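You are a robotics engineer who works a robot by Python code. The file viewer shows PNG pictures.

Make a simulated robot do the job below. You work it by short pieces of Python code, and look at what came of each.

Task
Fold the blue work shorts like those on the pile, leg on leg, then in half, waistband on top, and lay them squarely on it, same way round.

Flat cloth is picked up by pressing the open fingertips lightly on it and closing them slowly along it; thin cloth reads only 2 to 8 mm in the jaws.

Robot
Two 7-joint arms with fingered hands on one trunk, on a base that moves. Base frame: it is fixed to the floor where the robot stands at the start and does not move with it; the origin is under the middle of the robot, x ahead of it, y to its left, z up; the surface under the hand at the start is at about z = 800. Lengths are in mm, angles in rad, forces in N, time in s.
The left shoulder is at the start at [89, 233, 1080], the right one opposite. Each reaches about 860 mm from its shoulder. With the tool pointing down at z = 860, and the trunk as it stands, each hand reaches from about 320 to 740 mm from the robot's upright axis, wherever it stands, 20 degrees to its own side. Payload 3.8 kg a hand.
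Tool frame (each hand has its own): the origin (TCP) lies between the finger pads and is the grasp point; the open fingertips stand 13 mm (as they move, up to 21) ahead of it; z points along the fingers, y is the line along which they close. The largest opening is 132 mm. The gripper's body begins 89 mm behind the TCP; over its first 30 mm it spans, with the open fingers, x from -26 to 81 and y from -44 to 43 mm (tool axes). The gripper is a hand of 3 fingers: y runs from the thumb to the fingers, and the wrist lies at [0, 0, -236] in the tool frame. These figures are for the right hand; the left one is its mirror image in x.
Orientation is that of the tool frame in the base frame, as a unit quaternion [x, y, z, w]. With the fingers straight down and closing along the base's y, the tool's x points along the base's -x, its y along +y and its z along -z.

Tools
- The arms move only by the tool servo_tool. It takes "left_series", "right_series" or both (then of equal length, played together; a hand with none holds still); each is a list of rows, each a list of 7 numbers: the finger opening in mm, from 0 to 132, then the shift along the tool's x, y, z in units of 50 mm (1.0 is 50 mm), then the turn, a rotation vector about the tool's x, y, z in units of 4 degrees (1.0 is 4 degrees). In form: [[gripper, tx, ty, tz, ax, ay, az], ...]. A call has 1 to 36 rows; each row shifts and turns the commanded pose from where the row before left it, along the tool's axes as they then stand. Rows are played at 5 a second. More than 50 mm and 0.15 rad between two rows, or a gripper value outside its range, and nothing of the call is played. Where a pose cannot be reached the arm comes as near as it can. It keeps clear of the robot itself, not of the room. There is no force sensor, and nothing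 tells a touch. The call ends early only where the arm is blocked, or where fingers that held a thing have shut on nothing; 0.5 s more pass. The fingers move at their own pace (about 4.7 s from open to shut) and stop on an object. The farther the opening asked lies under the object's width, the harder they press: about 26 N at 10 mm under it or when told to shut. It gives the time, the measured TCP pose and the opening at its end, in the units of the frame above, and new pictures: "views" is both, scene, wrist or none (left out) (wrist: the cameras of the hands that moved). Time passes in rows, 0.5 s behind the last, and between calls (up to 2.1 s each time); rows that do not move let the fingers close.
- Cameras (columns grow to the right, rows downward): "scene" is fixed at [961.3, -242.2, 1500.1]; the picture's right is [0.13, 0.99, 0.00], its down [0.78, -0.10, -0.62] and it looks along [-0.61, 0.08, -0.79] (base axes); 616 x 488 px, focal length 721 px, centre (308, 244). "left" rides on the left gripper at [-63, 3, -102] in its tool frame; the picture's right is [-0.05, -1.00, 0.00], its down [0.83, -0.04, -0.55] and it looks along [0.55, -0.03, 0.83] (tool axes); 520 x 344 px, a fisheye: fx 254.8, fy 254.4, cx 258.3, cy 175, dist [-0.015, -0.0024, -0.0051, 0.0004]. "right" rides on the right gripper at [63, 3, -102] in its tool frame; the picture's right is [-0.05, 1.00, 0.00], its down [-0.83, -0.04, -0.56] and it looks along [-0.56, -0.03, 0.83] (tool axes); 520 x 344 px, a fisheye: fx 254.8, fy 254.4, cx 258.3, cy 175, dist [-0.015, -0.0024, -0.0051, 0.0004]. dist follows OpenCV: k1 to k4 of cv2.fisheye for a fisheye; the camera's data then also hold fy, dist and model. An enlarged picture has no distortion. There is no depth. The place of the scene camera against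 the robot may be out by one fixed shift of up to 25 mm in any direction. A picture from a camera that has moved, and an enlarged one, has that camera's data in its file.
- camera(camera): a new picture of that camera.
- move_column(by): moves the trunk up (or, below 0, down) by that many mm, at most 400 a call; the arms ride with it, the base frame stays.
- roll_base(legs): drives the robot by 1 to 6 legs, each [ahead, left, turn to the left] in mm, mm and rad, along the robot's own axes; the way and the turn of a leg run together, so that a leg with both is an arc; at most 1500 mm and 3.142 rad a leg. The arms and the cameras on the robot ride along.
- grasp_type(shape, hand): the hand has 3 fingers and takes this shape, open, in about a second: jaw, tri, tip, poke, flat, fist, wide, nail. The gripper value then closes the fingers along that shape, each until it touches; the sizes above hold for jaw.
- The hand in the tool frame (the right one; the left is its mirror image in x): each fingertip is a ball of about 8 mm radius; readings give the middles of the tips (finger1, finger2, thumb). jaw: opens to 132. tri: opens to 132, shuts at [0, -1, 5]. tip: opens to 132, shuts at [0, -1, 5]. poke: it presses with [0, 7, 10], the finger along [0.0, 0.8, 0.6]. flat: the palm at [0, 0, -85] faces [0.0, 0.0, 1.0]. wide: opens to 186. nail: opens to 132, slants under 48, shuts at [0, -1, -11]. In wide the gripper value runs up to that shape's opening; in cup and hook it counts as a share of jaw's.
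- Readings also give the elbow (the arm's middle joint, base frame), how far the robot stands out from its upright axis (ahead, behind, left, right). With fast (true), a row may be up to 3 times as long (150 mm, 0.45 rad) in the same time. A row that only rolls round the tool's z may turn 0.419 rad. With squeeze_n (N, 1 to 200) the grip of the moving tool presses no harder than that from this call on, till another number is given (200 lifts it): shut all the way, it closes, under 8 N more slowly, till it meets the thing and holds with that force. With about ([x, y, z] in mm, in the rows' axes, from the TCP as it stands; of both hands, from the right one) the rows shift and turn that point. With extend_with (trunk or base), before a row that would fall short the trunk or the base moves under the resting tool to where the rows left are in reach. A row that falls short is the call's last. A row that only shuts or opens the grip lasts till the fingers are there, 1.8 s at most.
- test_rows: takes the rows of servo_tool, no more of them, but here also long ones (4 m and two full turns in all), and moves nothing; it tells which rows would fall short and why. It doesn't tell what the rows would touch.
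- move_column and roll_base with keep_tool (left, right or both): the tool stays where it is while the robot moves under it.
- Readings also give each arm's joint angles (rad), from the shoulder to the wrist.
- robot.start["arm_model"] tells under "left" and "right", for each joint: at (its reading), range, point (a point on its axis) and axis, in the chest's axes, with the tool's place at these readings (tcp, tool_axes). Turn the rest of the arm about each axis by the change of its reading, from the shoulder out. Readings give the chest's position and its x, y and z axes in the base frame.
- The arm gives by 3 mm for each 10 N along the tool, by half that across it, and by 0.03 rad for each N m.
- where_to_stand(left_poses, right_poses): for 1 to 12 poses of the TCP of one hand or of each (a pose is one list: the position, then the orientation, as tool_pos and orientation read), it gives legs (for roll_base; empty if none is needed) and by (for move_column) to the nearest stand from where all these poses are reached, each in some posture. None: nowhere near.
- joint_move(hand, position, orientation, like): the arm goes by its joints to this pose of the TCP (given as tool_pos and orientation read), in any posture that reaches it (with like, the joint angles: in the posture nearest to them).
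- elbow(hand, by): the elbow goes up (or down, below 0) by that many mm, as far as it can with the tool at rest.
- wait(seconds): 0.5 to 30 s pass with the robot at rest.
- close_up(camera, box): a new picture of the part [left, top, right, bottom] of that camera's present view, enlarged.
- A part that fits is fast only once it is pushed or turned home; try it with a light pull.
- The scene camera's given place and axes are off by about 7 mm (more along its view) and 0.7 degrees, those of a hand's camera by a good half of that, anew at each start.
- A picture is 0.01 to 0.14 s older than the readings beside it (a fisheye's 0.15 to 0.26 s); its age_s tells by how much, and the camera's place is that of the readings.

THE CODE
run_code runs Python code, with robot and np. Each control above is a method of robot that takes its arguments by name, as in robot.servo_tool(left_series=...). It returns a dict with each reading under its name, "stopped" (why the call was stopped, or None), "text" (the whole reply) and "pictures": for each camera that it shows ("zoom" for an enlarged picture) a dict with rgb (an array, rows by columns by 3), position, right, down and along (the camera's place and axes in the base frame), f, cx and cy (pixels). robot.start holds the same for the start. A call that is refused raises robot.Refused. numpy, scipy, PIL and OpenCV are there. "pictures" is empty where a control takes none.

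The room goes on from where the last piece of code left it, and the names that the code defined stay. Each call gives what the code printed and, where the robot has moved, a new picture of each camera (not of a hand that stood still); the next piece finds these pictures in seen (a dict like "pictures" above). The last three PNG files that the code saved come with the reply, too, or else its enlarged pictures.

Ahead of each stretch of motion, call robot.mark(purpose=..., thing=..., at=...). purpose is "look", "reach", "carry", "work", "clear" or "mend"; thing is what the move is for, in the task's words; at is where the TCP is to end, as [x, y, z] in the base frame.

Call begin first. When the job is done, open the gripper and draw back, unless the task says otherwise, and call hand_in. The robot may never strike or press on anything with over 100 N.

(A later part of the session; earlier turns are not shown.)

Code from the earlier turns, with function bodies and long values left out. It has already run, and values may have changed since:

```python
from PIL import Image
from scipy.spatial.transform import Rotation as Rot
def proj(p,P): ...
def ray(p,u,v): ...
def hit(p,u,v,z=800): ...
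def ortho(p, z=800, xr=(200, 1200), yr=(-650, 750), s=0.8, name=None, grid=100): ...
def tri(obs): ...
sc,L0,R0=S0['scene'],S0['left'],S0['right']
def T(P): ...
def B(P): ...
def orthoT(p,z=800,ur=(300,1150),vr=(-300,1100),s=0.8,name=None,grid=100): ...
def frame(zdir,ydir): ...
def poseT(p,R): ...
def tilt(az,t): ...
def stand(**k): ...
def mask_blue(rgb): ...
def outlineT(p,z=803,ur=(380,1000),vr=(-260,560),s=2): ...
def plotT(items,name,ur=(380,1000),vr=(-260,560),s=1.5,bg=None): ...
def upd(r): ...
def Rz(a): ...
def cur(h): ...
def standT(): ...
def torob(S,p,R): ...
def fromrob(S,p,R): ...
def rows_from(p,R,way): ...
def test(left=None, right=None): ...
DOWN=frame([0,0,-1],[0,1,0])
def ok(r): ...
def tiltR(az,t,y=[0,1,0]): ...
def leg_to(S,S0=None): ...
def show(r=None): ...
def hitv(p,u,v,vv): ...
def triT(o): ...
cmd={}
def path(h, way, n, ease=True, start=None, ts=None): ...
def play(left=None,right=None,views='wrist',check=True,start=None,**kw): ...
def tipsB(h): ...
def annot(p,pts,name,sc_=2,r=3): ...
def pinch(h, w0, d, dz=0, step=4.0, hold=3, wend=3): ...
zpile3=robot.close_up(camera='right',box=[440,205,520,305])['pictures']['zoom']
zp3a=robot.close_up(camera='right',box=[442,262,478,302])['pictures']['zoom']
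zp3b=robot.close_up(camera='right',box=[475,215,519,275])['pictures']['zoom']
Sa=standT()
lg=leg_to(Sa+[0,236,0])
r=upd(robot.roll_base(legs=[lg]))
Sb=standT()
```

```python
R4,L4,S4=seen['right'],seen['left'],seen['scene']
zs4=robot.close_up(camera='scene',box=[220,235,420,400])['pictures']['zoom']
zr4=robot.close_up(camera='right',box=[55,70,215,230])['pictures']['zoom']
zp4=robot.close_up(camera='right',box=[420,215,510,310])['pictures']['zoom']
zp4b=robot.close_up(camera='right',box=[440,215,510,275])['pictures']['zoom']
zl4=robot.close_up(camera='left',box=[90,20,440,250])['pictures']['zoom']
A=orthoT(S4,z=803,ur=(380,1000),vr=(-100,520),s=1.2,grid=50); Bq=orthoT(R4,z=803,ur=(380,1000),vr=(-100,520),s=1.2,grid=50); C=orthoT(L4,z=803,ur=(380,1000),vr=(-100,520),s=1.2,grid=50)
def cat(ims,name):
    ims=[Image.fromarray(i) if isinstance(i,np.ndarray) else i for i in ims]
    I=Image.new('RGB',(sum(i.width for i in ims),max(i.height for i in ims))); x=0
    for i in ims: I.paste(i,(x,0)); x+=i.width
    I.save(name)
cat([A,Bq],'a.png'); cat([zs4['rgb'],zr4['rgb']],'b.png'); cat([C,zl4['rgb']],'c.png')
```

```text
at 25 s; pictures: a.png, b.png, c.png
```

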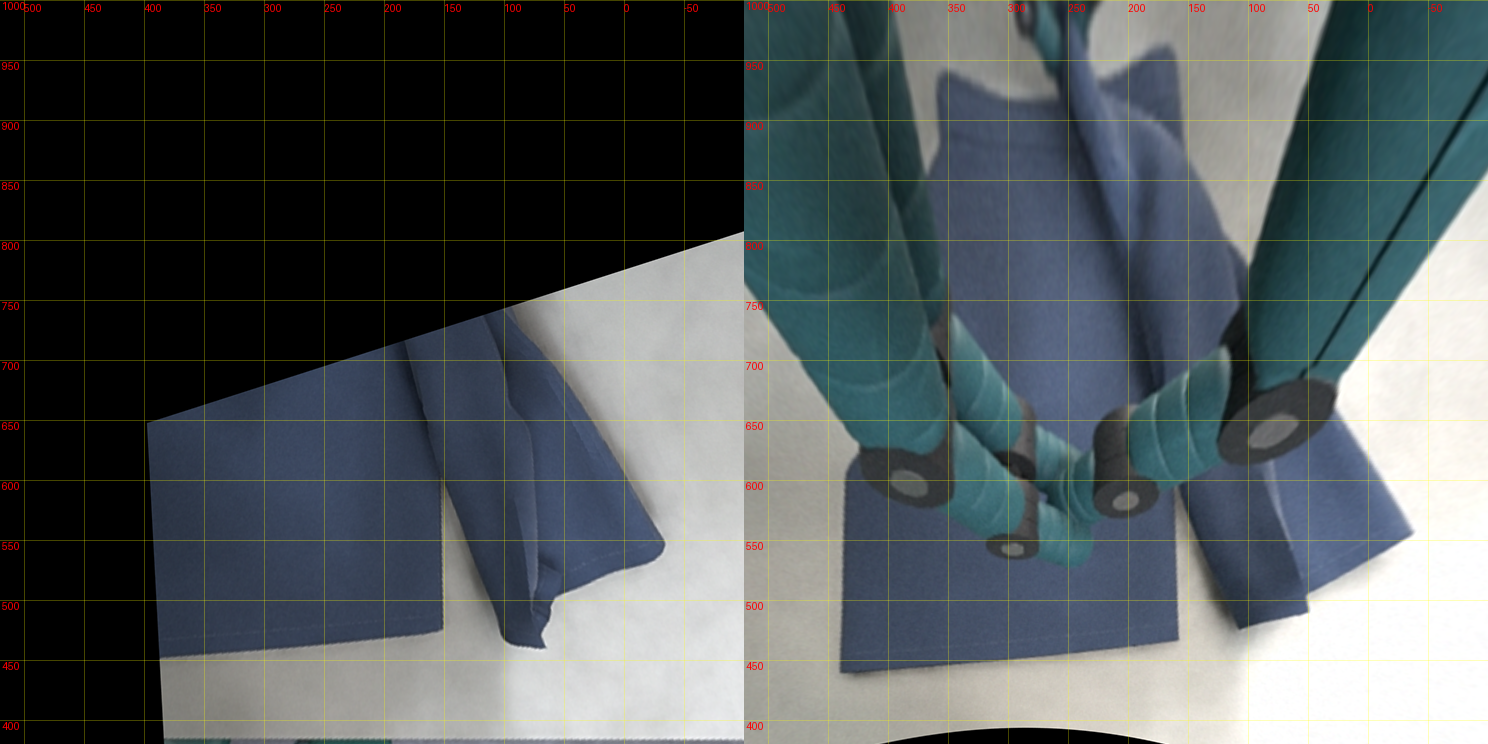

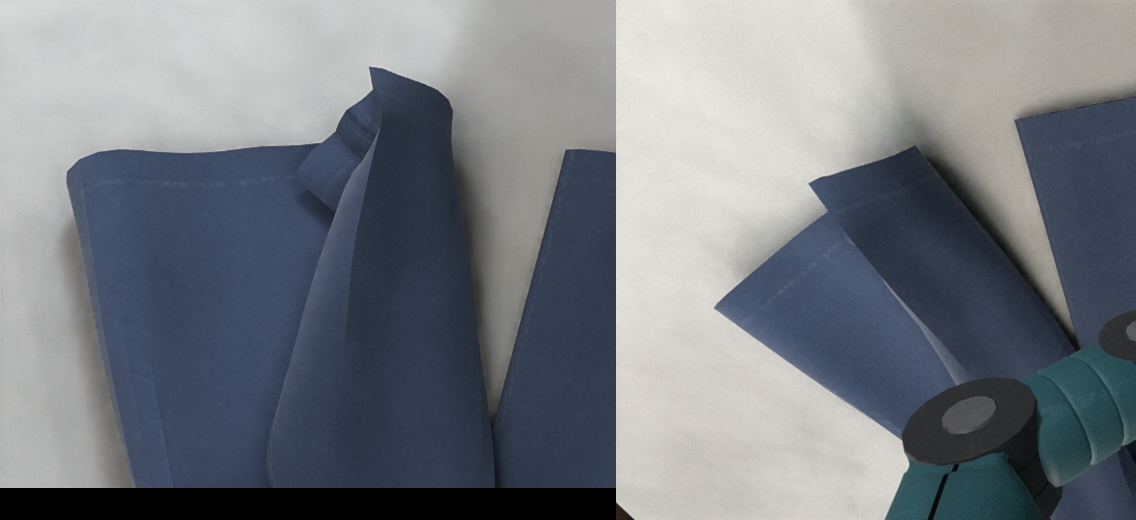

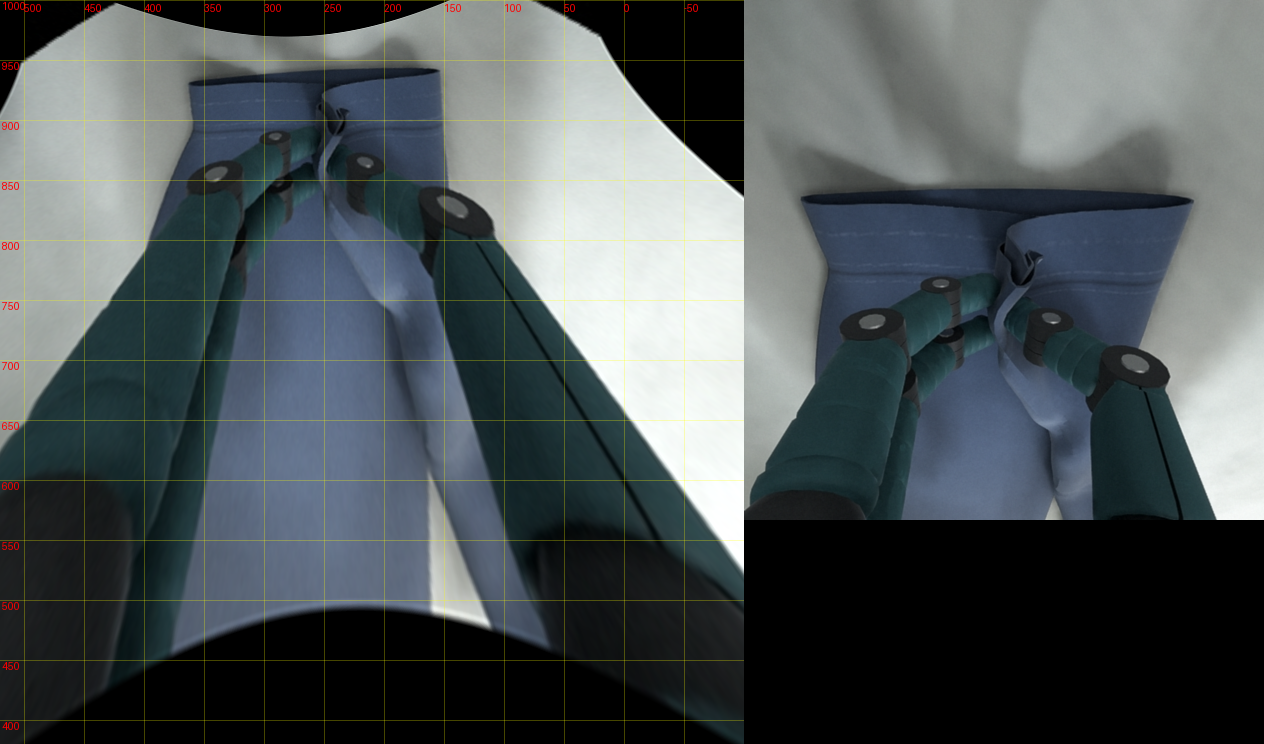

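```python
from scipy.optimize import least_squares
obs=[((151.3,202),[447.6,-180,805]),((364.5,258),[446,98.5,802]),((421,273),[446,169,802]),((350,403.3),[636,134,802]),((146,161.5),[384,-224,800]),((101.5,331),[638,-150,802])]
def adj(p,x):
    q=dict(p); M=Rot.from_rotvec(x[3:6]).as_matrix(); q['position']=p['position']+x[:3]
    for k in('right','down','along'): q[k]=M@p[k]
    return q
def f(x):
    q=adj(sc,x); return np.r_[np.concatenate([(proj(q,B(P))-uv)/1.0 for uv,P in obs]),x[:3]/15,x[3:]/0.012]
sol=least_squares(f,np.zeros(6),x_scale=[1,1,1,.001,.001,.001]); XS=sol.x; print(XS[:3],np.degrees(XS[3:]),sol.fun[:12])
def SC(p): return adj(p,XS)
zs=SC(zs4)
print('left inner hem',triT([(zs,566,150),(zr4,399,120)]))
print('outer hem corner',triT([(zs,370,68),(zr4,193,184)]))
print('lip fold at hem',triT([(zs,450,105),(zr4,300,146)]))
print('U turn at hem',triT([(zs,68,175),(zr4,98,308)]))
c1=robot.close_up(camera='scene',box=[300,245,390,317])['pictures']['zoom']
c2=robot.close_up(camera='right',box=[80,85,150,155])['pictures']['zoom']
cat([c1['rgb'],c2['rgb']],'a.png')
cat([orthoT(zs,z=815,ur=(420,640),vr=(-50,190),s=2.5,grid=20),orthoT(zr4,z=815,ur=(420,640),vr=(-50,190),s=2.5,grid=20)],'b.png')
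cat([zp4['rgb'],zp4b['rgb']],'c.png')
```

```text
[-1.9  2.5 -9.4] [0.7 0.2 0.3] [ 1.4 -0.7 -0.1 -0.5  0.7 -0.4 -1.1  0.7 -1.8  0.9  0.9 -0.1]
left inner hem (array([467.6, 156.7, 798.7]), array([0.1, 0.1]))
outer hem corner (array([481.9,  77.6, 837.6]), array([0.6, 0.6]))
lip fold at hem (array([473. , 111.2, 812.7]), array([2.6, 2.6]))
U turn at hem (array([550.6, -22.2, 815.4]), array([1.7, 1.7]))
at 25 s; pictures: a.png, b.png, c.png
```

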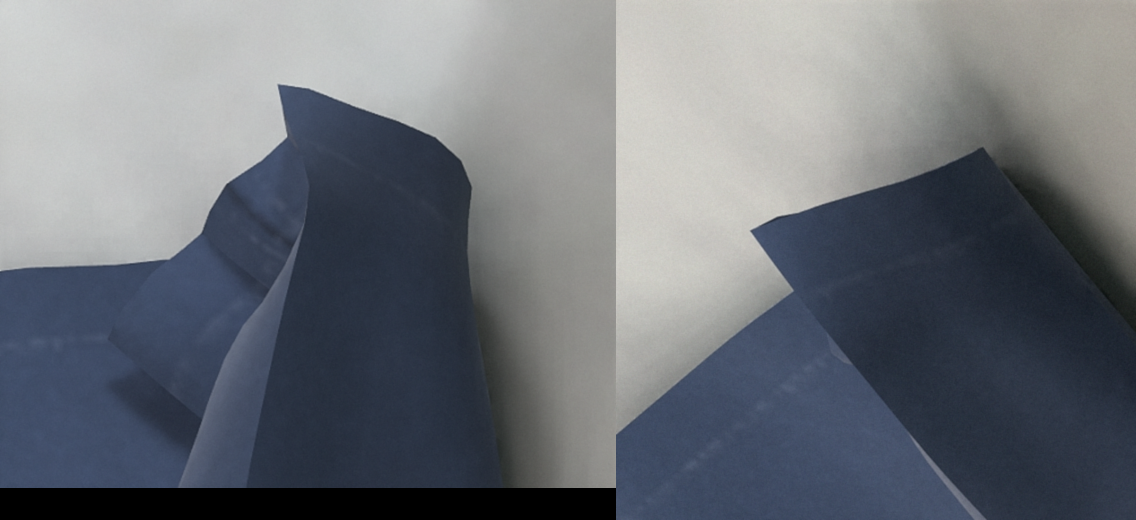

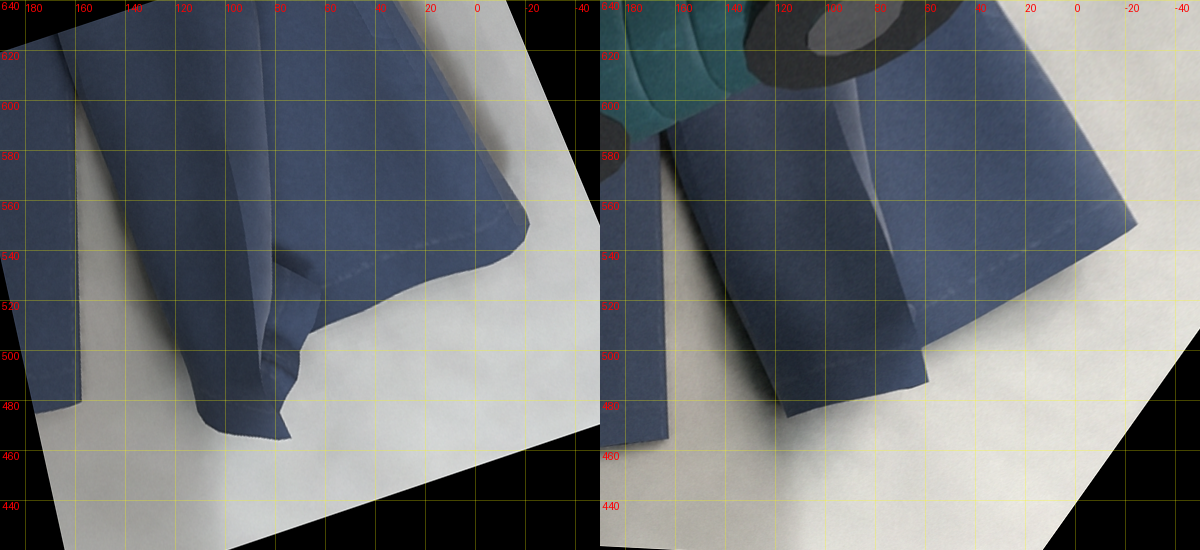

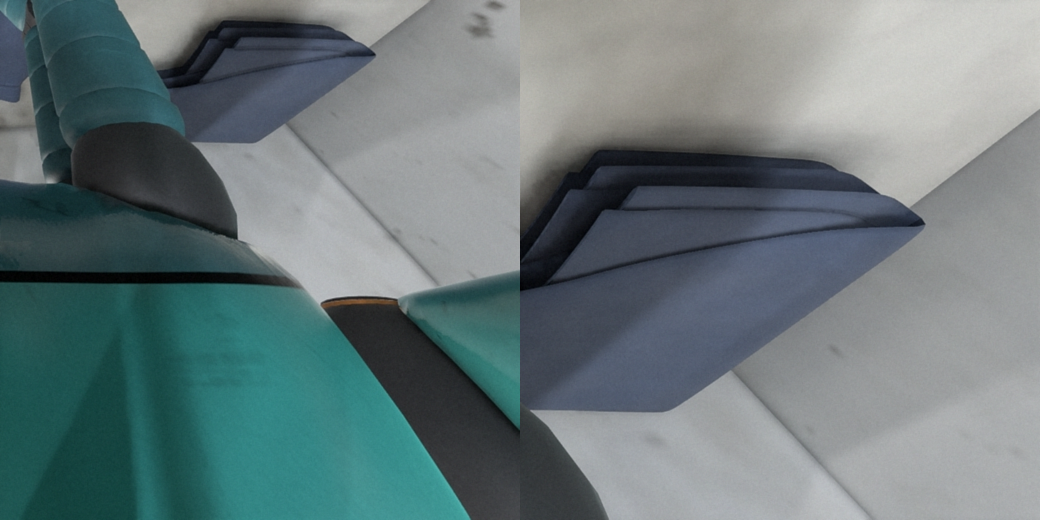

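```python
robot.mark(purpose='mend',thing='blue work shorts, hem corner that slipped',at=B([520,62,820]).tolist())
Rw=path('right',[(32,[500,130,935],DOWN),(32,[512,48,885],DOWN)],11,start=cmd['right'])
r=play(None,Rw,start=dict(cmd),views='both')
R5,S5=r['pictures']['right'],SC(r['pictures']['scene'])
zr5=robot.close_up(camera='right',box=[190,50,370,230])['pictures']['zoom']
zs5=SC(robot.close_up(camera='scene',box=[280,235,400,330])['pictures']['zoom'])
annot(zr5,[(tipsB('right'),'red')],'a.png'); annot(zs5,[(tipsB('right'),'red')],'b.png')
```

```text
right err [-1.3  0.4  0.9]
t 27.6 stand [182.  338.5 -26. ] chest [334.1, 193.7, 1067.9] [0.5569, -0.6917, -0.4598]
left [890.8 261.3 852.4] z [0.0, 0.0, -1.0] y [-0.0, 1.0, 0.0] w 0.3 q [1.96, 0.9, -1.38, 0.94, -1.47, 1.54, -0.64] elb [ 687.7  481.3 1093.1] tips [[-11.8, 2.6, 5.0], [12.8, 1.9, 5.0], [1.0, -14.0, 4.1]]
right [510.7  48.4 885.9] z [-0.0, 0.0, -1.0] y [-0.0, 1.0, 0.0] w 33.7 q [2.36, 1.13, -1.72, 2.12, -1.28, 1.27, 2.51] elb [ 318.7 -166.3 1201. ] tips [[12.4, 24.4, 6.2], [-11.9, 23.8, 4.9], [0.5, -26.0, 4.1]]
at 28 s; pictures: scene, right, a.png, b.png
```

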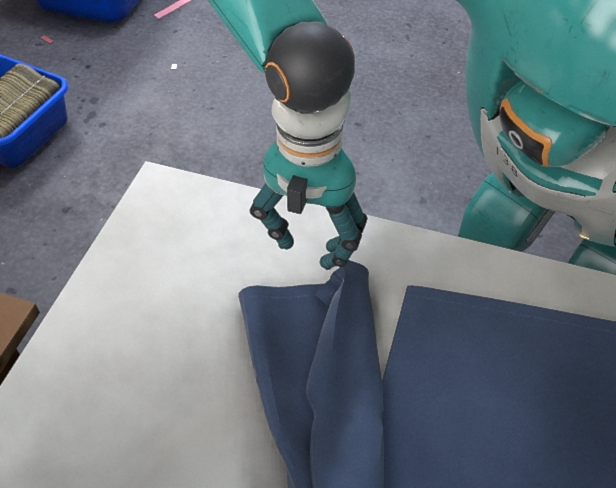

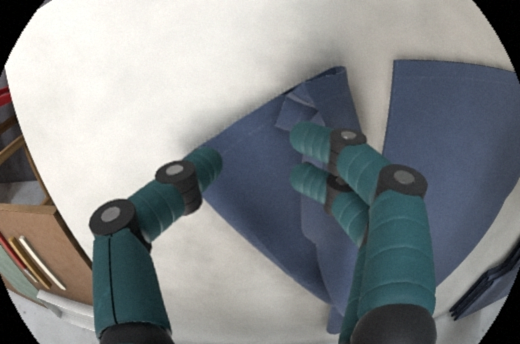

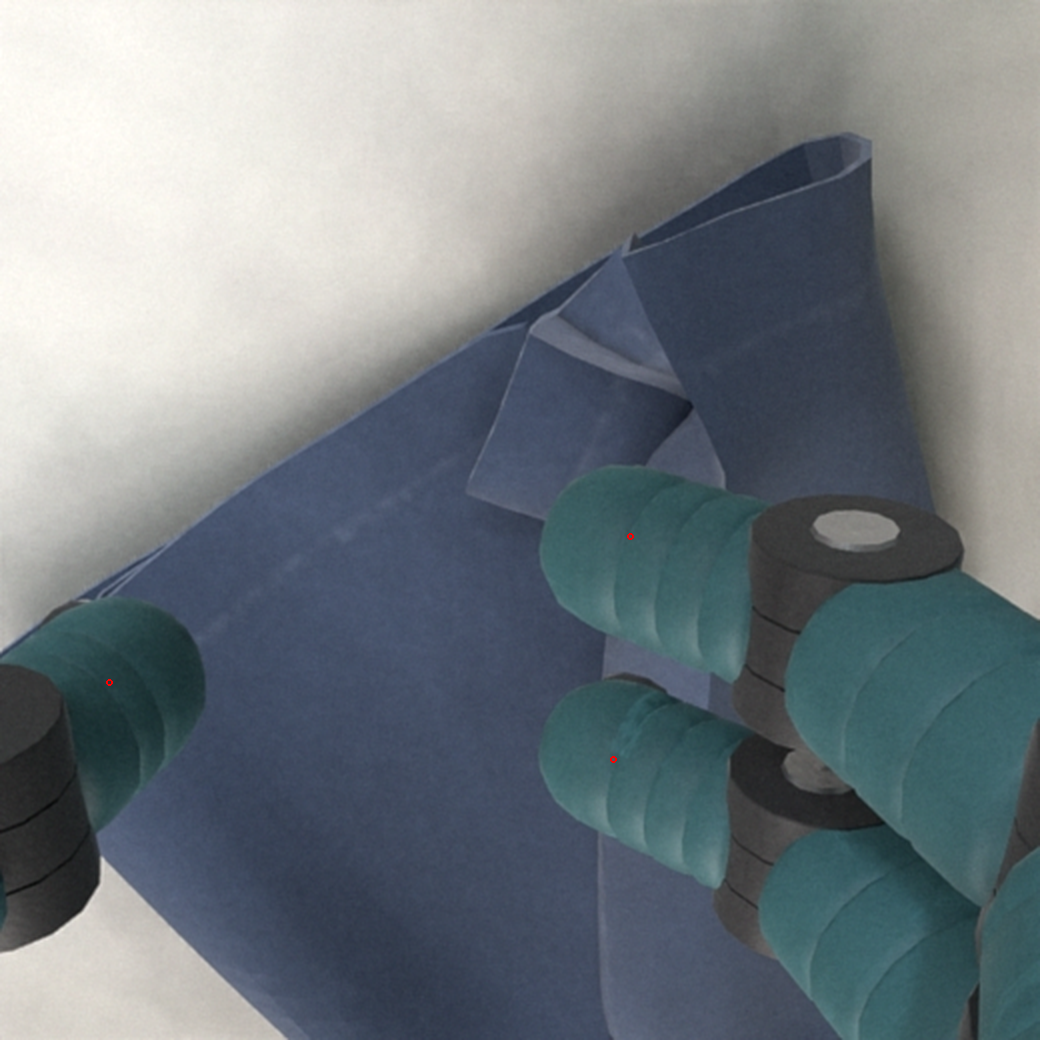

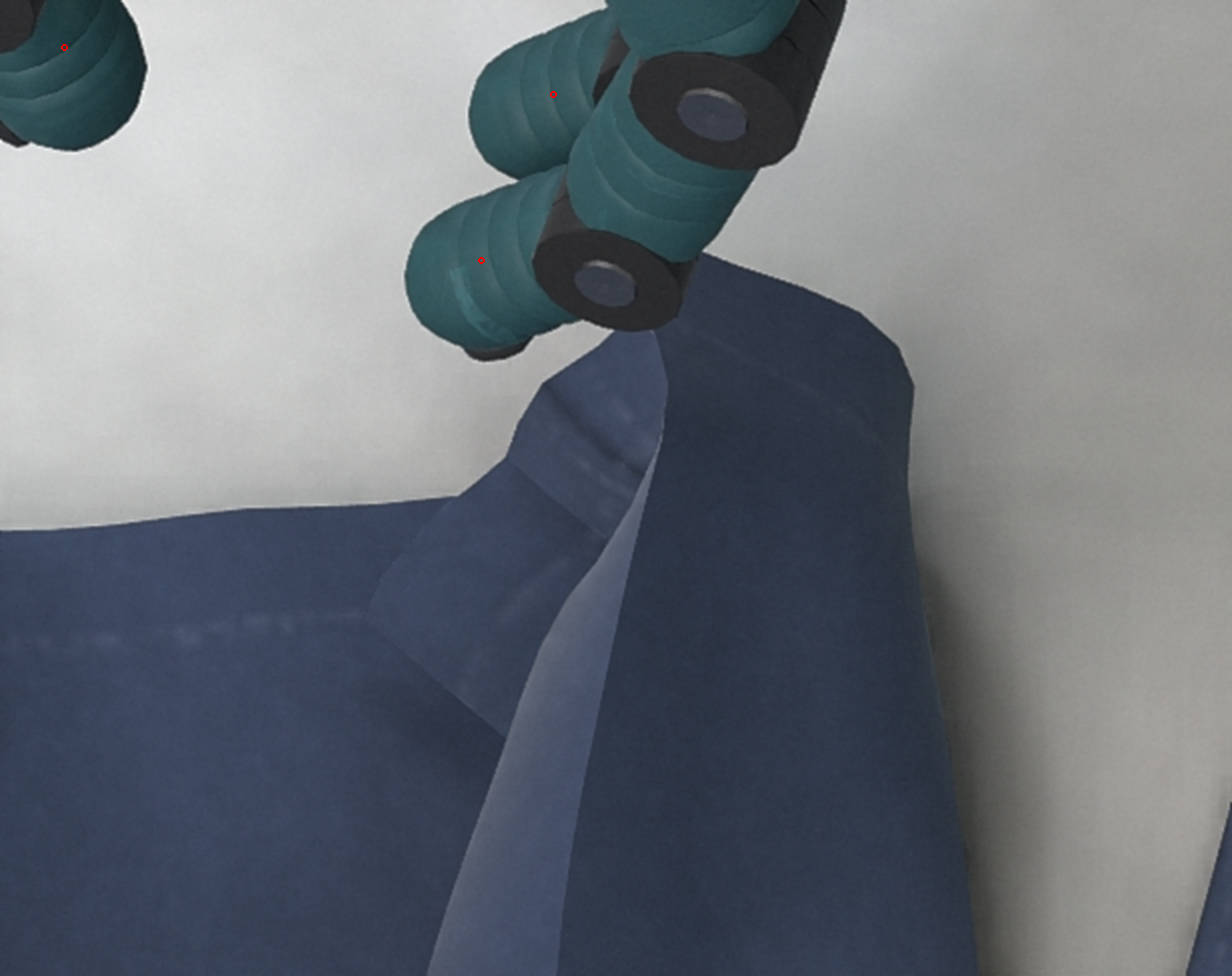

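```python
C1=SC(c1)
print('corner',triT([(zr5,234,246),(C1,108,340)]))
print('pleat a',triT([(zr5,266,163),(C1,204,234)]))
print('pleat b',triT([(zr5,277,156),(C1,229,185)]))
print('crest tip',triT([(zr5,313,126),(C1,279,85),(c2,135,231)]))
print('crest tip right only',triT([(zr5,313,126),(c2,135,231)]))
print('fold',triT([(zr5,434,72),(c2,367,149)]))
for z in (806,812,818,824): print(z,'edge pts',T(hit(zr5,272,259,z)),T(hit(C1,200,418,z)),'hem',T(hit(zr5,200,191,z)),T(hit(C1,100,265,z)))
cat([orthoT(C1,z=812,ur=(450,580),vr=(0,130),s=5,grid=10),orthoT(zr5,z=812,ur=(450,580),vr=(0,130),s=5,grid=10)],'a.png')
e=robot.close_up(camera='right',box=[262,75,332,145])['pictures']['zoom']
Image.fromarray(np.clip((e['rgb'].astype(float)-30)*1.9,0,255).astype(np.uint8)).resize((1040,1040),Image.LANCZOS).save('b.png')
Image.fromarray(np.clip((c1['rgb'].astype(float)-25)*2.4,0,255).astype(np.uint8)).resize((1232,976),Image.LANCZOS).save('c.png')
```

```text
corner (array([522.2,  61.2, 810.2]), array([0.3, 0.3]))
pleat a (array([497.6,  70.3, 812.3]), array([0.1, 0.1]))
pleat b (array([493.2,  72.6, 821.7]), array([0.4, 0.4]))
crest tip (array([482. ,  77.8, 838.5]), array([0.6, 0.3, 0.8]))
crest tip right only (array([481.7,  78. , 839.2]), array([0.6, 0.6]))
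fold (array([475.5, 112.9, 811.4]), array([1.5, 1.5]))
806 edge pts [528.8  73.4 806. ] [529.7  79.6 806. ] hem [506.4  52.1 806. ] [505.2  54.2 806. ]
812 edge pts [526.1  72.7 812. ] [533.5  80.6 812. ] hem [504.5  52.1 812. ] [509.2  55.3 812. ]
818 edge pts [523.5  72.  818. ] [537.4  81.5 818. ] hem [502.6  52.  818. ] [513.3  56.5 818. ]
824 edge pts [520.8  71.3 824. ] [541.3  82.5 824. ] hem [500.6  52.  824. ] [517.4  57.7 824. ]
at 28 s; pictures: a.png, b.png, c.png
```

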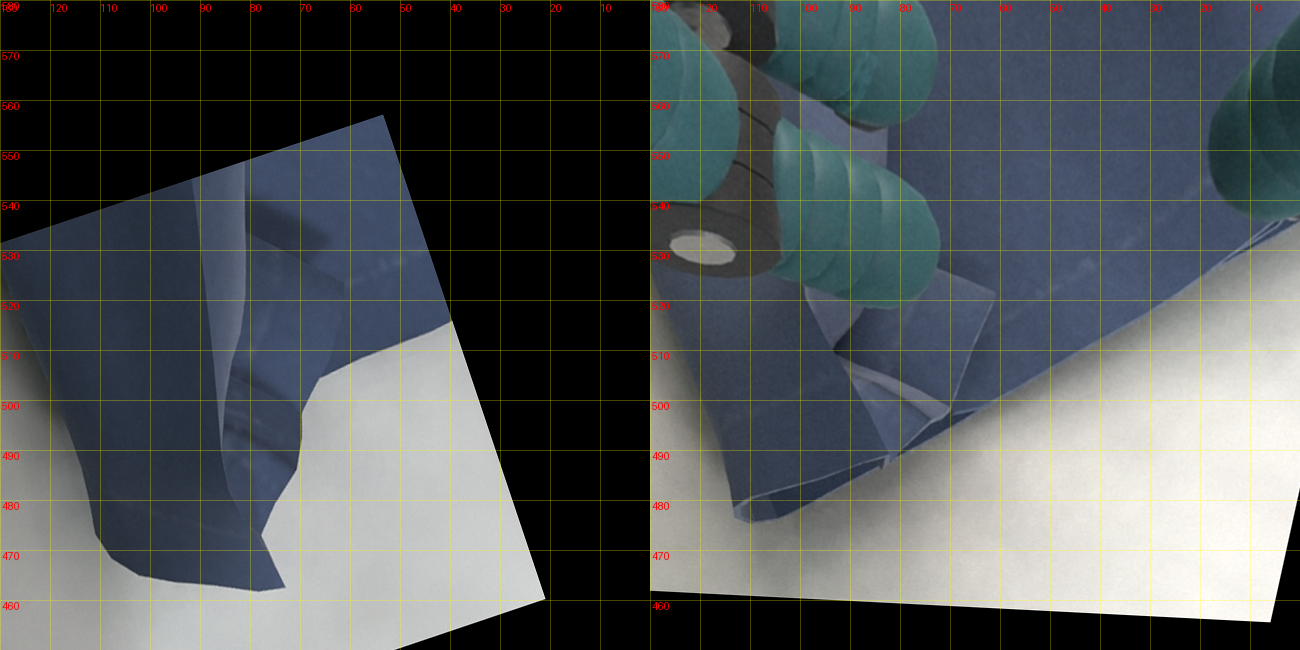

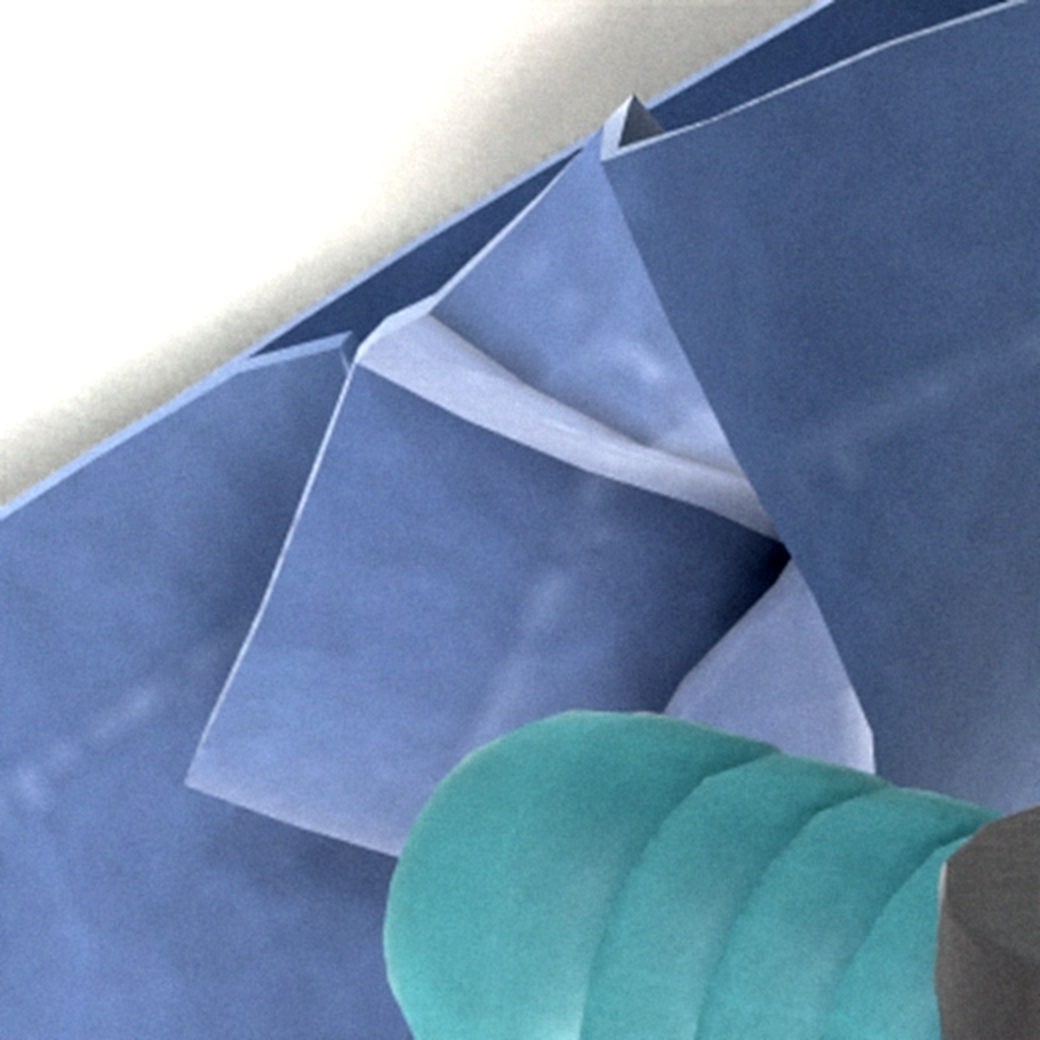

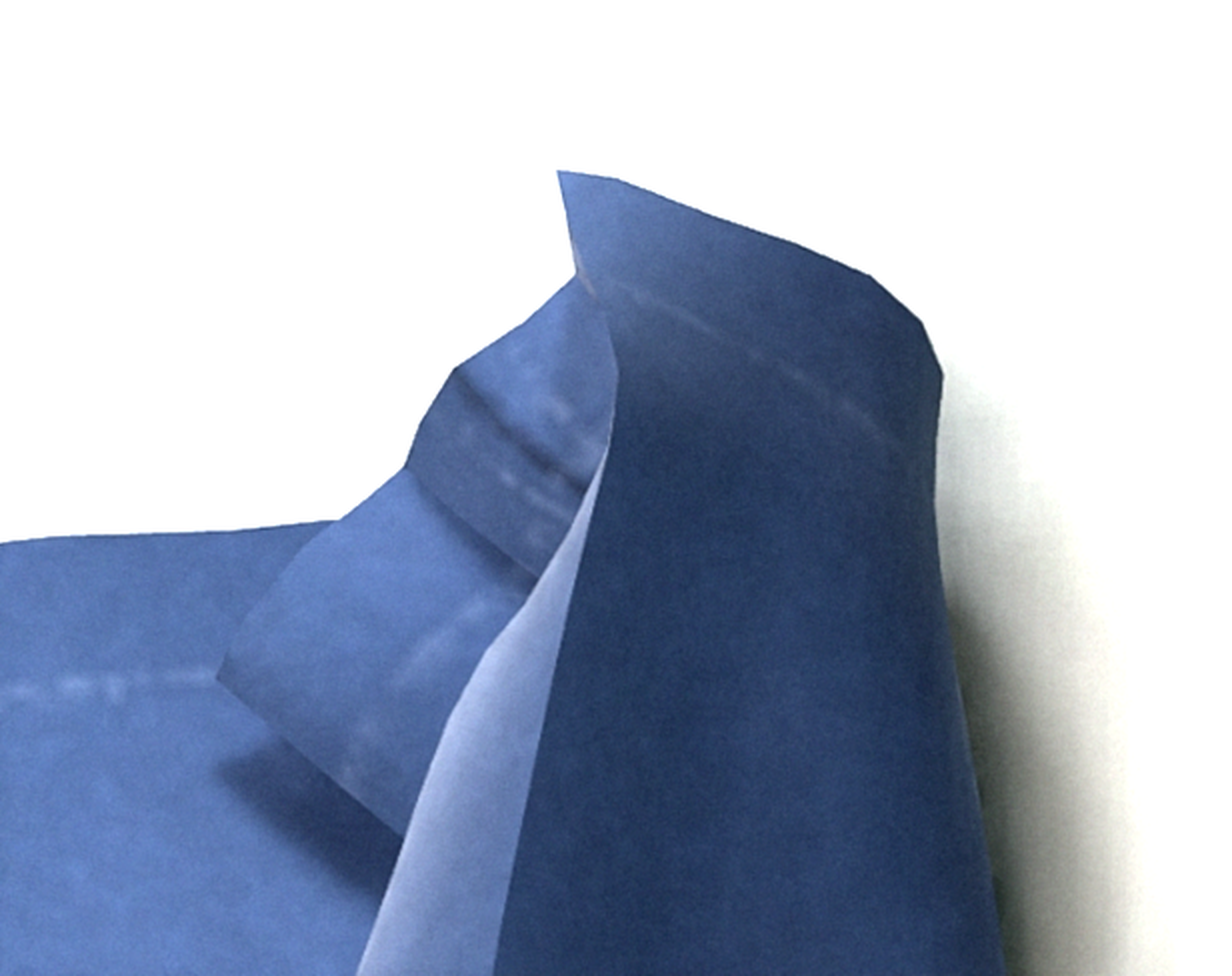

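```python
def handR(yaw,roll=0,pitch=0):
    # yaw about the vertical from the default (y=+v); roll>0 lowers the thumb; pitch about the closing axis
    return Rz(np.radians(yaw))@Rot.from_euler('x',roll,degrees=True).as_matrix()@Rot.from_euler('y',-pitch,degrees=True).as_matrix()@DOWN
def tcp_from_thumb(th,w,R): return np.asarray(th,float)-R@[0,-(w/2+9),4.1]
Rg=handR(80,10); print(Rg.round(2).tolist())
pg=tcp_from_thumb([545,70,813.5],64,Rg); print(pg)
Rw=path('right',[(64,pg+[0,-3,45],Rg),(64,pg,Rg)],17,start=cmd['right'],ts=[0,.72,1])
r=play(None,Rw,start=dict(cmd),squeeze_n=8)
def tipsT(h): return T(tipsB(h))
print(tipsT('right'))
a=robot.close_up(camera='right',box=[150,70,370,250])['pictures']['zoom']
b=robot.close_up(camera='scene',box=[280,235,400,330])['pictures']['zoom']
def bright(p,g=1.8,o=25,s=2):
    im=np.clip((p['rgb'].astype(float)-o)*g,0,255).astype(np.uint8); return Image.fromarray(im).resize((int(im.shape[1]*s),int(im.shape[0]*s)),Image.LANCZOS)
cat([bright(a,1.5,s=1.5),bright(b,1.8,s=1.5)],'a.png')
```

```text
[[-0.17, -0.97, -0.17], [-0.98, 0.17, 0.03], [0.0, 0.17, -0.98]]
[505.9  76.9 824.7]
right err [-1.7 -0.3  1.1]
t 31.4 stand [182.  338.5 -26. ] chest [334.2, 193.4, 1067.3] [0.5564, -0.6911, -0.4613]
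left [890.8 261.2 852.4] z [0.0, 0.0, -1.0] y [-0.0, 1.0, 0.0] w 0.3 q [1.97, 0.9, -1.38, 0.94, -1.47, 1.55, -0.64] elb [ 687.7  481.3 1093.1] tips [[-11.8, 2.6, 5.0], [12.8, 1.9, 5.0], [1.0, -14.0, 4.1]]
right [504.2  76.6 825.8] z [-0.18, 0.03, -0.98] y [-0.97, 0.17, 0.18] w 63.6 q [2.14, 0.97, -1.62, 1.99, -1.29, 1.36, 1.13] elb [ 366.3 -155.3 1139.9] tips [[12.1, 39.0, 5.5], [-11.7, 39.6, 4.8], [0.4, -40.8, 4.4]]
[[463.4  71.4 827.4]
 [467.   94.9 828.2]
 [542.9  69.6 814.2]]
at 31 s; pictures: scene, right, a.png
```

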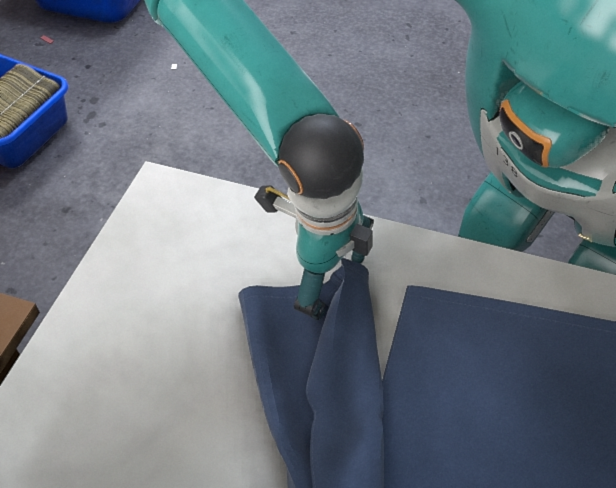

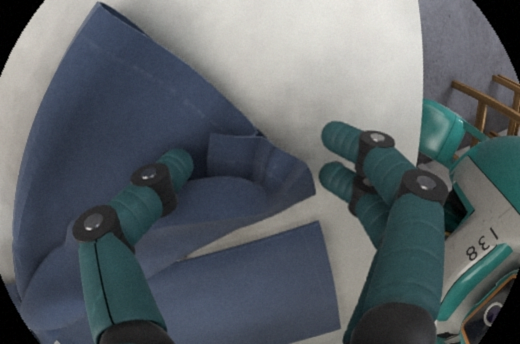

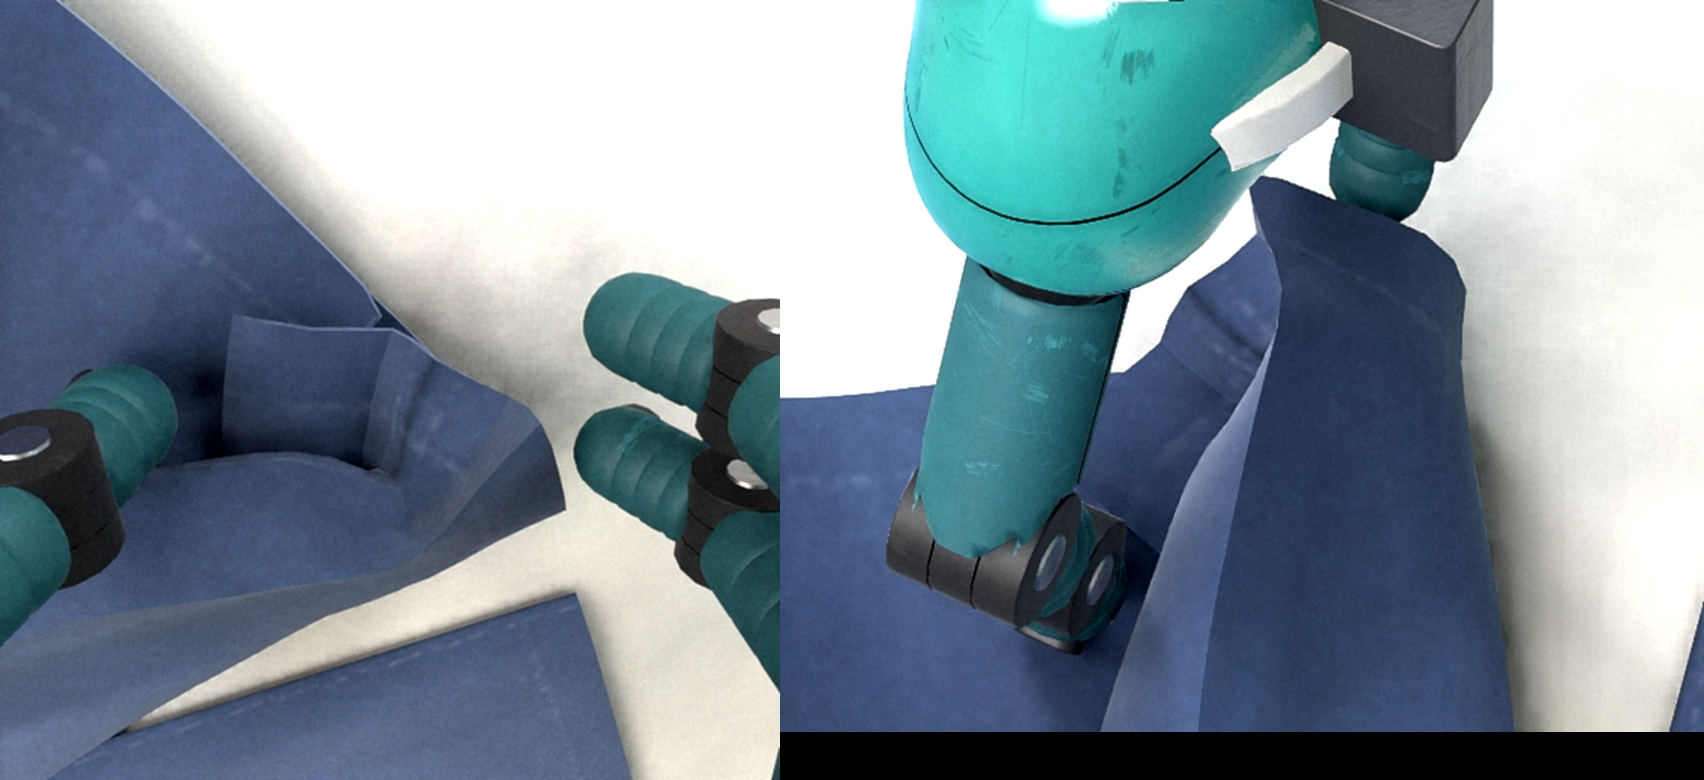

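```python
Rw=[]
ws=[64,59,54,49,44,39,34,29]
for i,w in enumerate(ws):
    s=(64-w)/(64-29); th=np.array([545,70.5,812.0])*(1-s)+np.array([522,75,812.0])*s
    Rw.append((w,tcp_from_thumb(th,w,Rg),Rg))
r=play(None,Rw,start=dict(cmd)); print(tipsT('right'))
a=robot.close_up(camera='right',box=[170,70,350,230])['pictures']['zoom']
bright(a,1.6,s=2).save('a.png')
```

```text
right err [-1.5 -0.1  0.9]
t 33.5 stand [182.  338.5 -26. ] chest [334.2, 193.5, 1067.3] [0.5565, -0.6911, -0.4612]
left [890.8 261.2 852.5] z [0.0, 0.0, -1.0] y [-0.0, 1.0, 0.0] w 0.3 q [1.97, 0.9, -1.38, 0.94, -1.47, 1.55, -0.64] elb [ 687.7  481.3 1093.1] tips [[-11.8, 2.6, 5.0], [12.8, 1.9, 5.0], [1.0, -14.0, 4.1]]
right [498.5  78.8 821. ] z [-0.18, 0.03, -0.98] y [-0.97, 0.17, 0.18] w 27.9 q [2.13, 0.97, -1.63, 2.02, -1.3, 1.34, 1.14] elb [ 365.4 -155.7 1137.9] tips [[12.5, 17.8, 2.9], [-11.6, 18.7, 3.2], [-0.1, -18.0, 2.7]]
[[478.6  69.5 821.3]
 [481.7  93.4 821.2]
 [515.4  76.  815.1]]
at 34 s; pictures: scene, right, a.png
```

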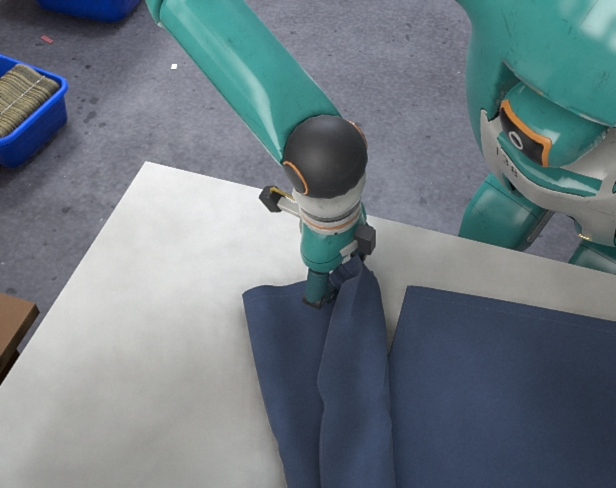

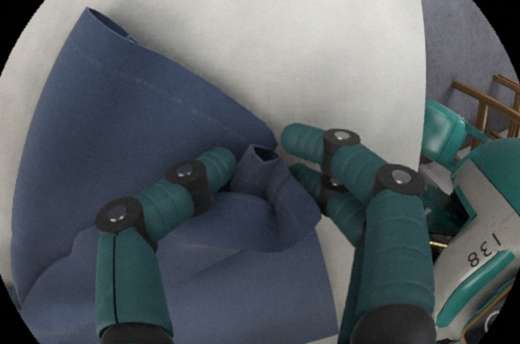

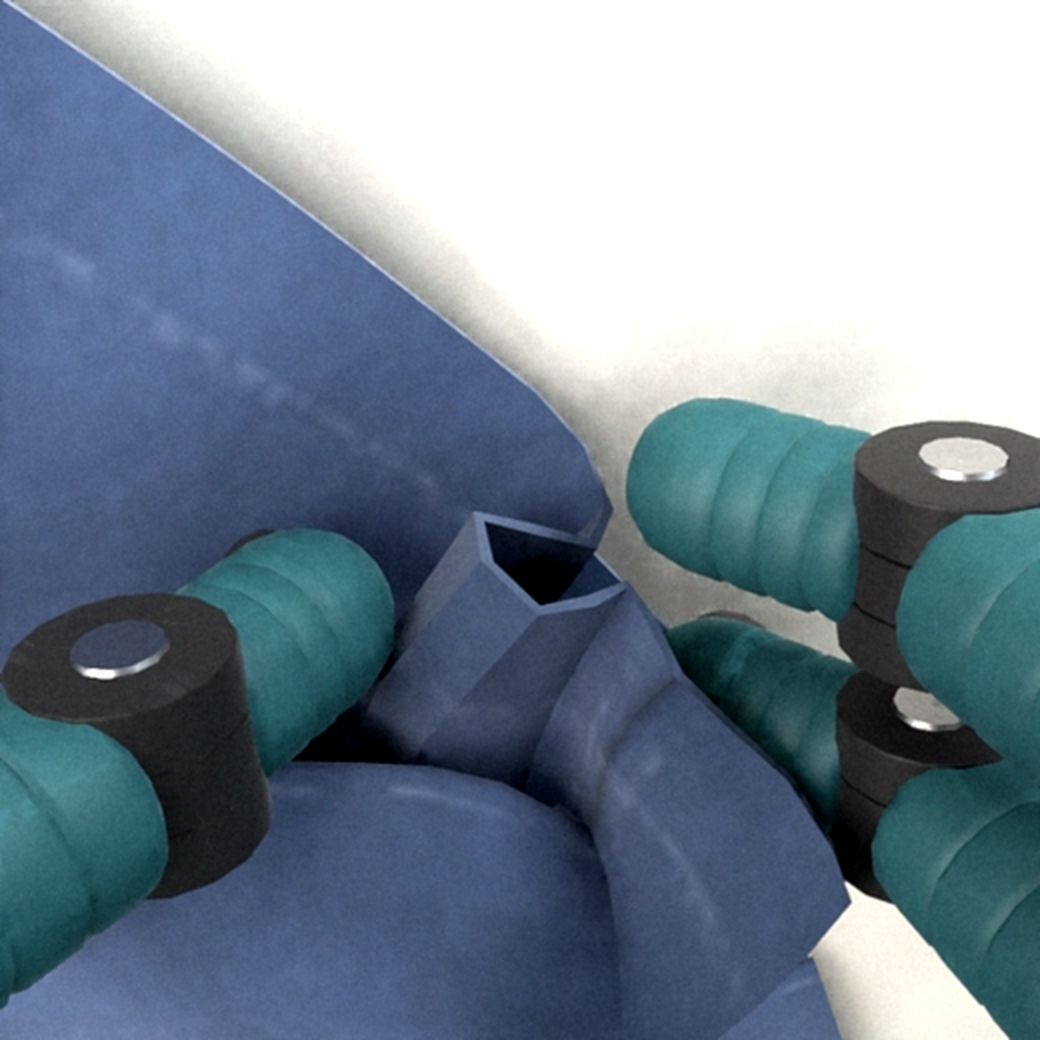

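```python
b=SC(robot.close_up(camera='scene',box=[305,240,395,312])['pictures']['zoom'])
for z in (808,814,820,826): print(z,'corner',T(hit(a,238,257,z)),'ridge',T(hit(a,270,304,z)),'seam far',T(hit(a,180,358,z)),'p',T(hit(a,312,293,z)))
annot(dict(b,rgb=np.array(bright(b,2,s=1))),[(tipsB('right'),'red')],'a.png')
```

```text
808 corner [498.2  74.6 808. ] ridge [494.4  87.  808. ] seam far [515.5  93.6 808. ] p [485.5  87.3 808. ]
814 corner [498.5  71.5 814. ] ridge [494.8  83.2 814. ] seam far [514.8  89.5 814. ] p [486.4  83.5 814. ]
820 corner [498.7  68.3 820. ] ridge [495.3  79.4 820. ] seam far [514.2  85.3 820. ] p [487.3  79.7 820. ]
826 corner [498.9  65.2 826. ] ridge [495.7  75.6 826. ] seam far [513.5  81.2 826. ] p [488.1  75.9 826. ]
at 34 s; pictures: a.png
```

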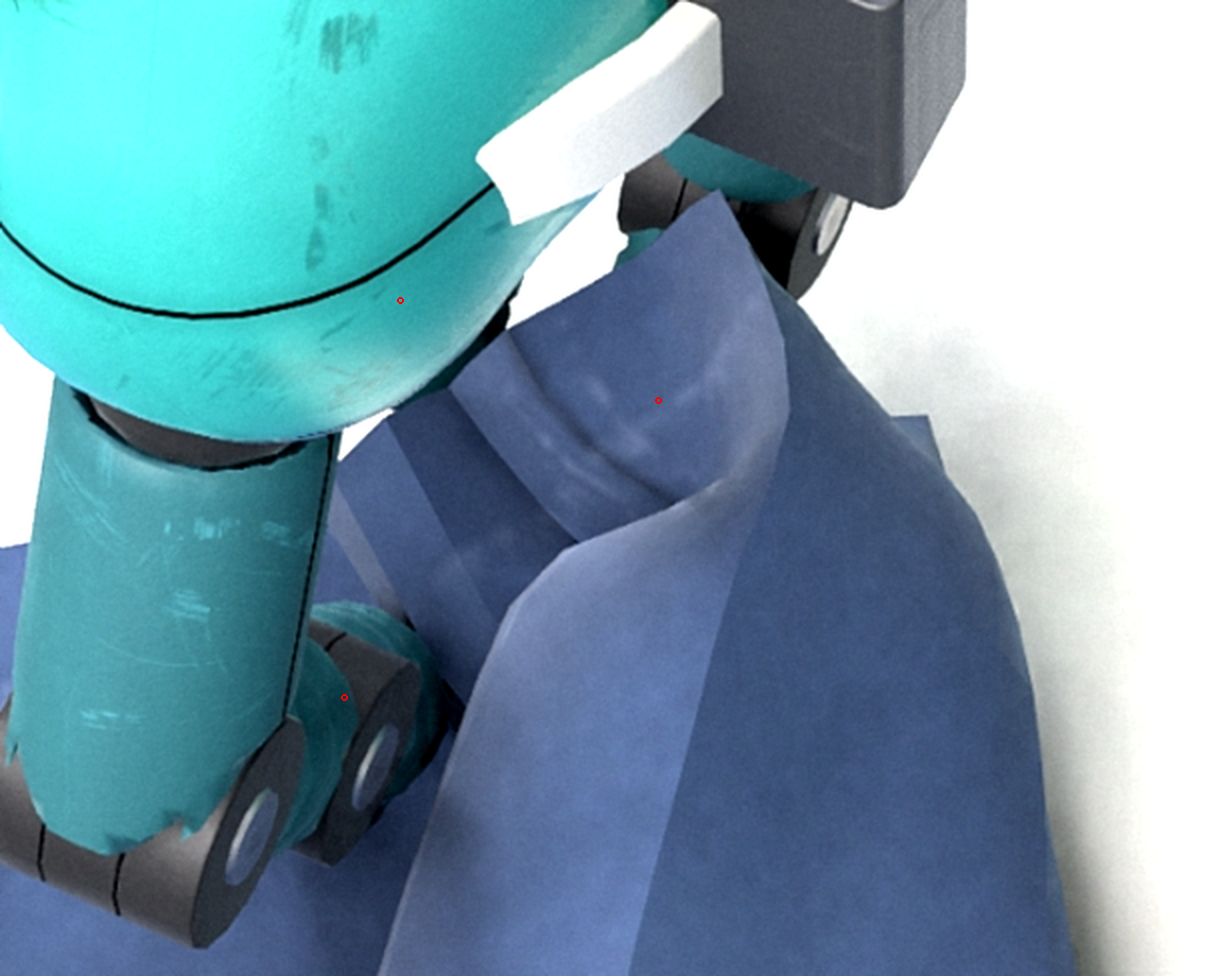

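```python
def tcp_from_fing(f,w,R): return np.asarray(f,float)-R@[0,(w/2+8),5]
Rw=[]
for yaw,w in [(83,34),(88,38),(94,39),(100,39),(104,36)]:
    R=handR(yaw,10); p=tcp_from_fing([479,82,0],w,R); p[2]=tcp_from_thumb([0,0,812.3],w,R)[2]; Rw.append((w,p,R))
Rg=handR(104,10)
for w,f in [(31,479),(26,479.5),(21,480.5)]:
    p=tcp_from_fing([f,82+(f-479)*.25,0],w,Rg); p[2]=tcp_from_thumb([0,0,811.8],w,Rg)[2]; Rw.append((w,p,Rg))
r=play(None,Rw,start=dict(cmd)); print(tipsT('right'))
a=robot.close_up(camera='right',box=[170,70,350,230])['pictures']['zoom']
b=SC(robot.close_up(camera='scene',box=[305,240,395,312])['pictures']['zoom'])
cat([bright(a,1.6,s=1.5),bright(b,2,s=1.5)],'a.png')
```

```text
right err [-1.4  0.4  0.5]
t 35.7 stand [182.  338.5 -26. ] chest [333.9, 193.8, 1067.7] [0.5568, -0.6915, -0.4603]
left [890.8 261.2 852.4] z [0.0, 0.0, -1.0] y [-0.0, 1.0, 0.0] w 0.3 q [1.97, 0.9, -1.38, 0.94, -1.47, 1.54, -0.64] elb [ 687.7  481.3 1093.1] tips [[-11.8, 2.6, 5.0], [12.8, 1.9, 5.0], [1.0, -14.0, 4.1]]
right [497.6  87.4 819.7] z [-0.17, -0.04, -0.98] y [-0.95, -0.24, 0.18] w 20.7 q [2.14, 0.91, -1.62, 2.02, -1.34, 1.39, 0.81] elb [ 381.  -141.5 1136.8] tips [[12.5, 15.2, 2.6], [-12.1, 14.1, 3.3], [0.1, -12.8, 1.3]]
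[[485.7  71.5 819.8]
 [480.6  95.6 819. ]
 [509.6  90.4 816.1]]
at 36 s; pictures: scene, right, a.png
```

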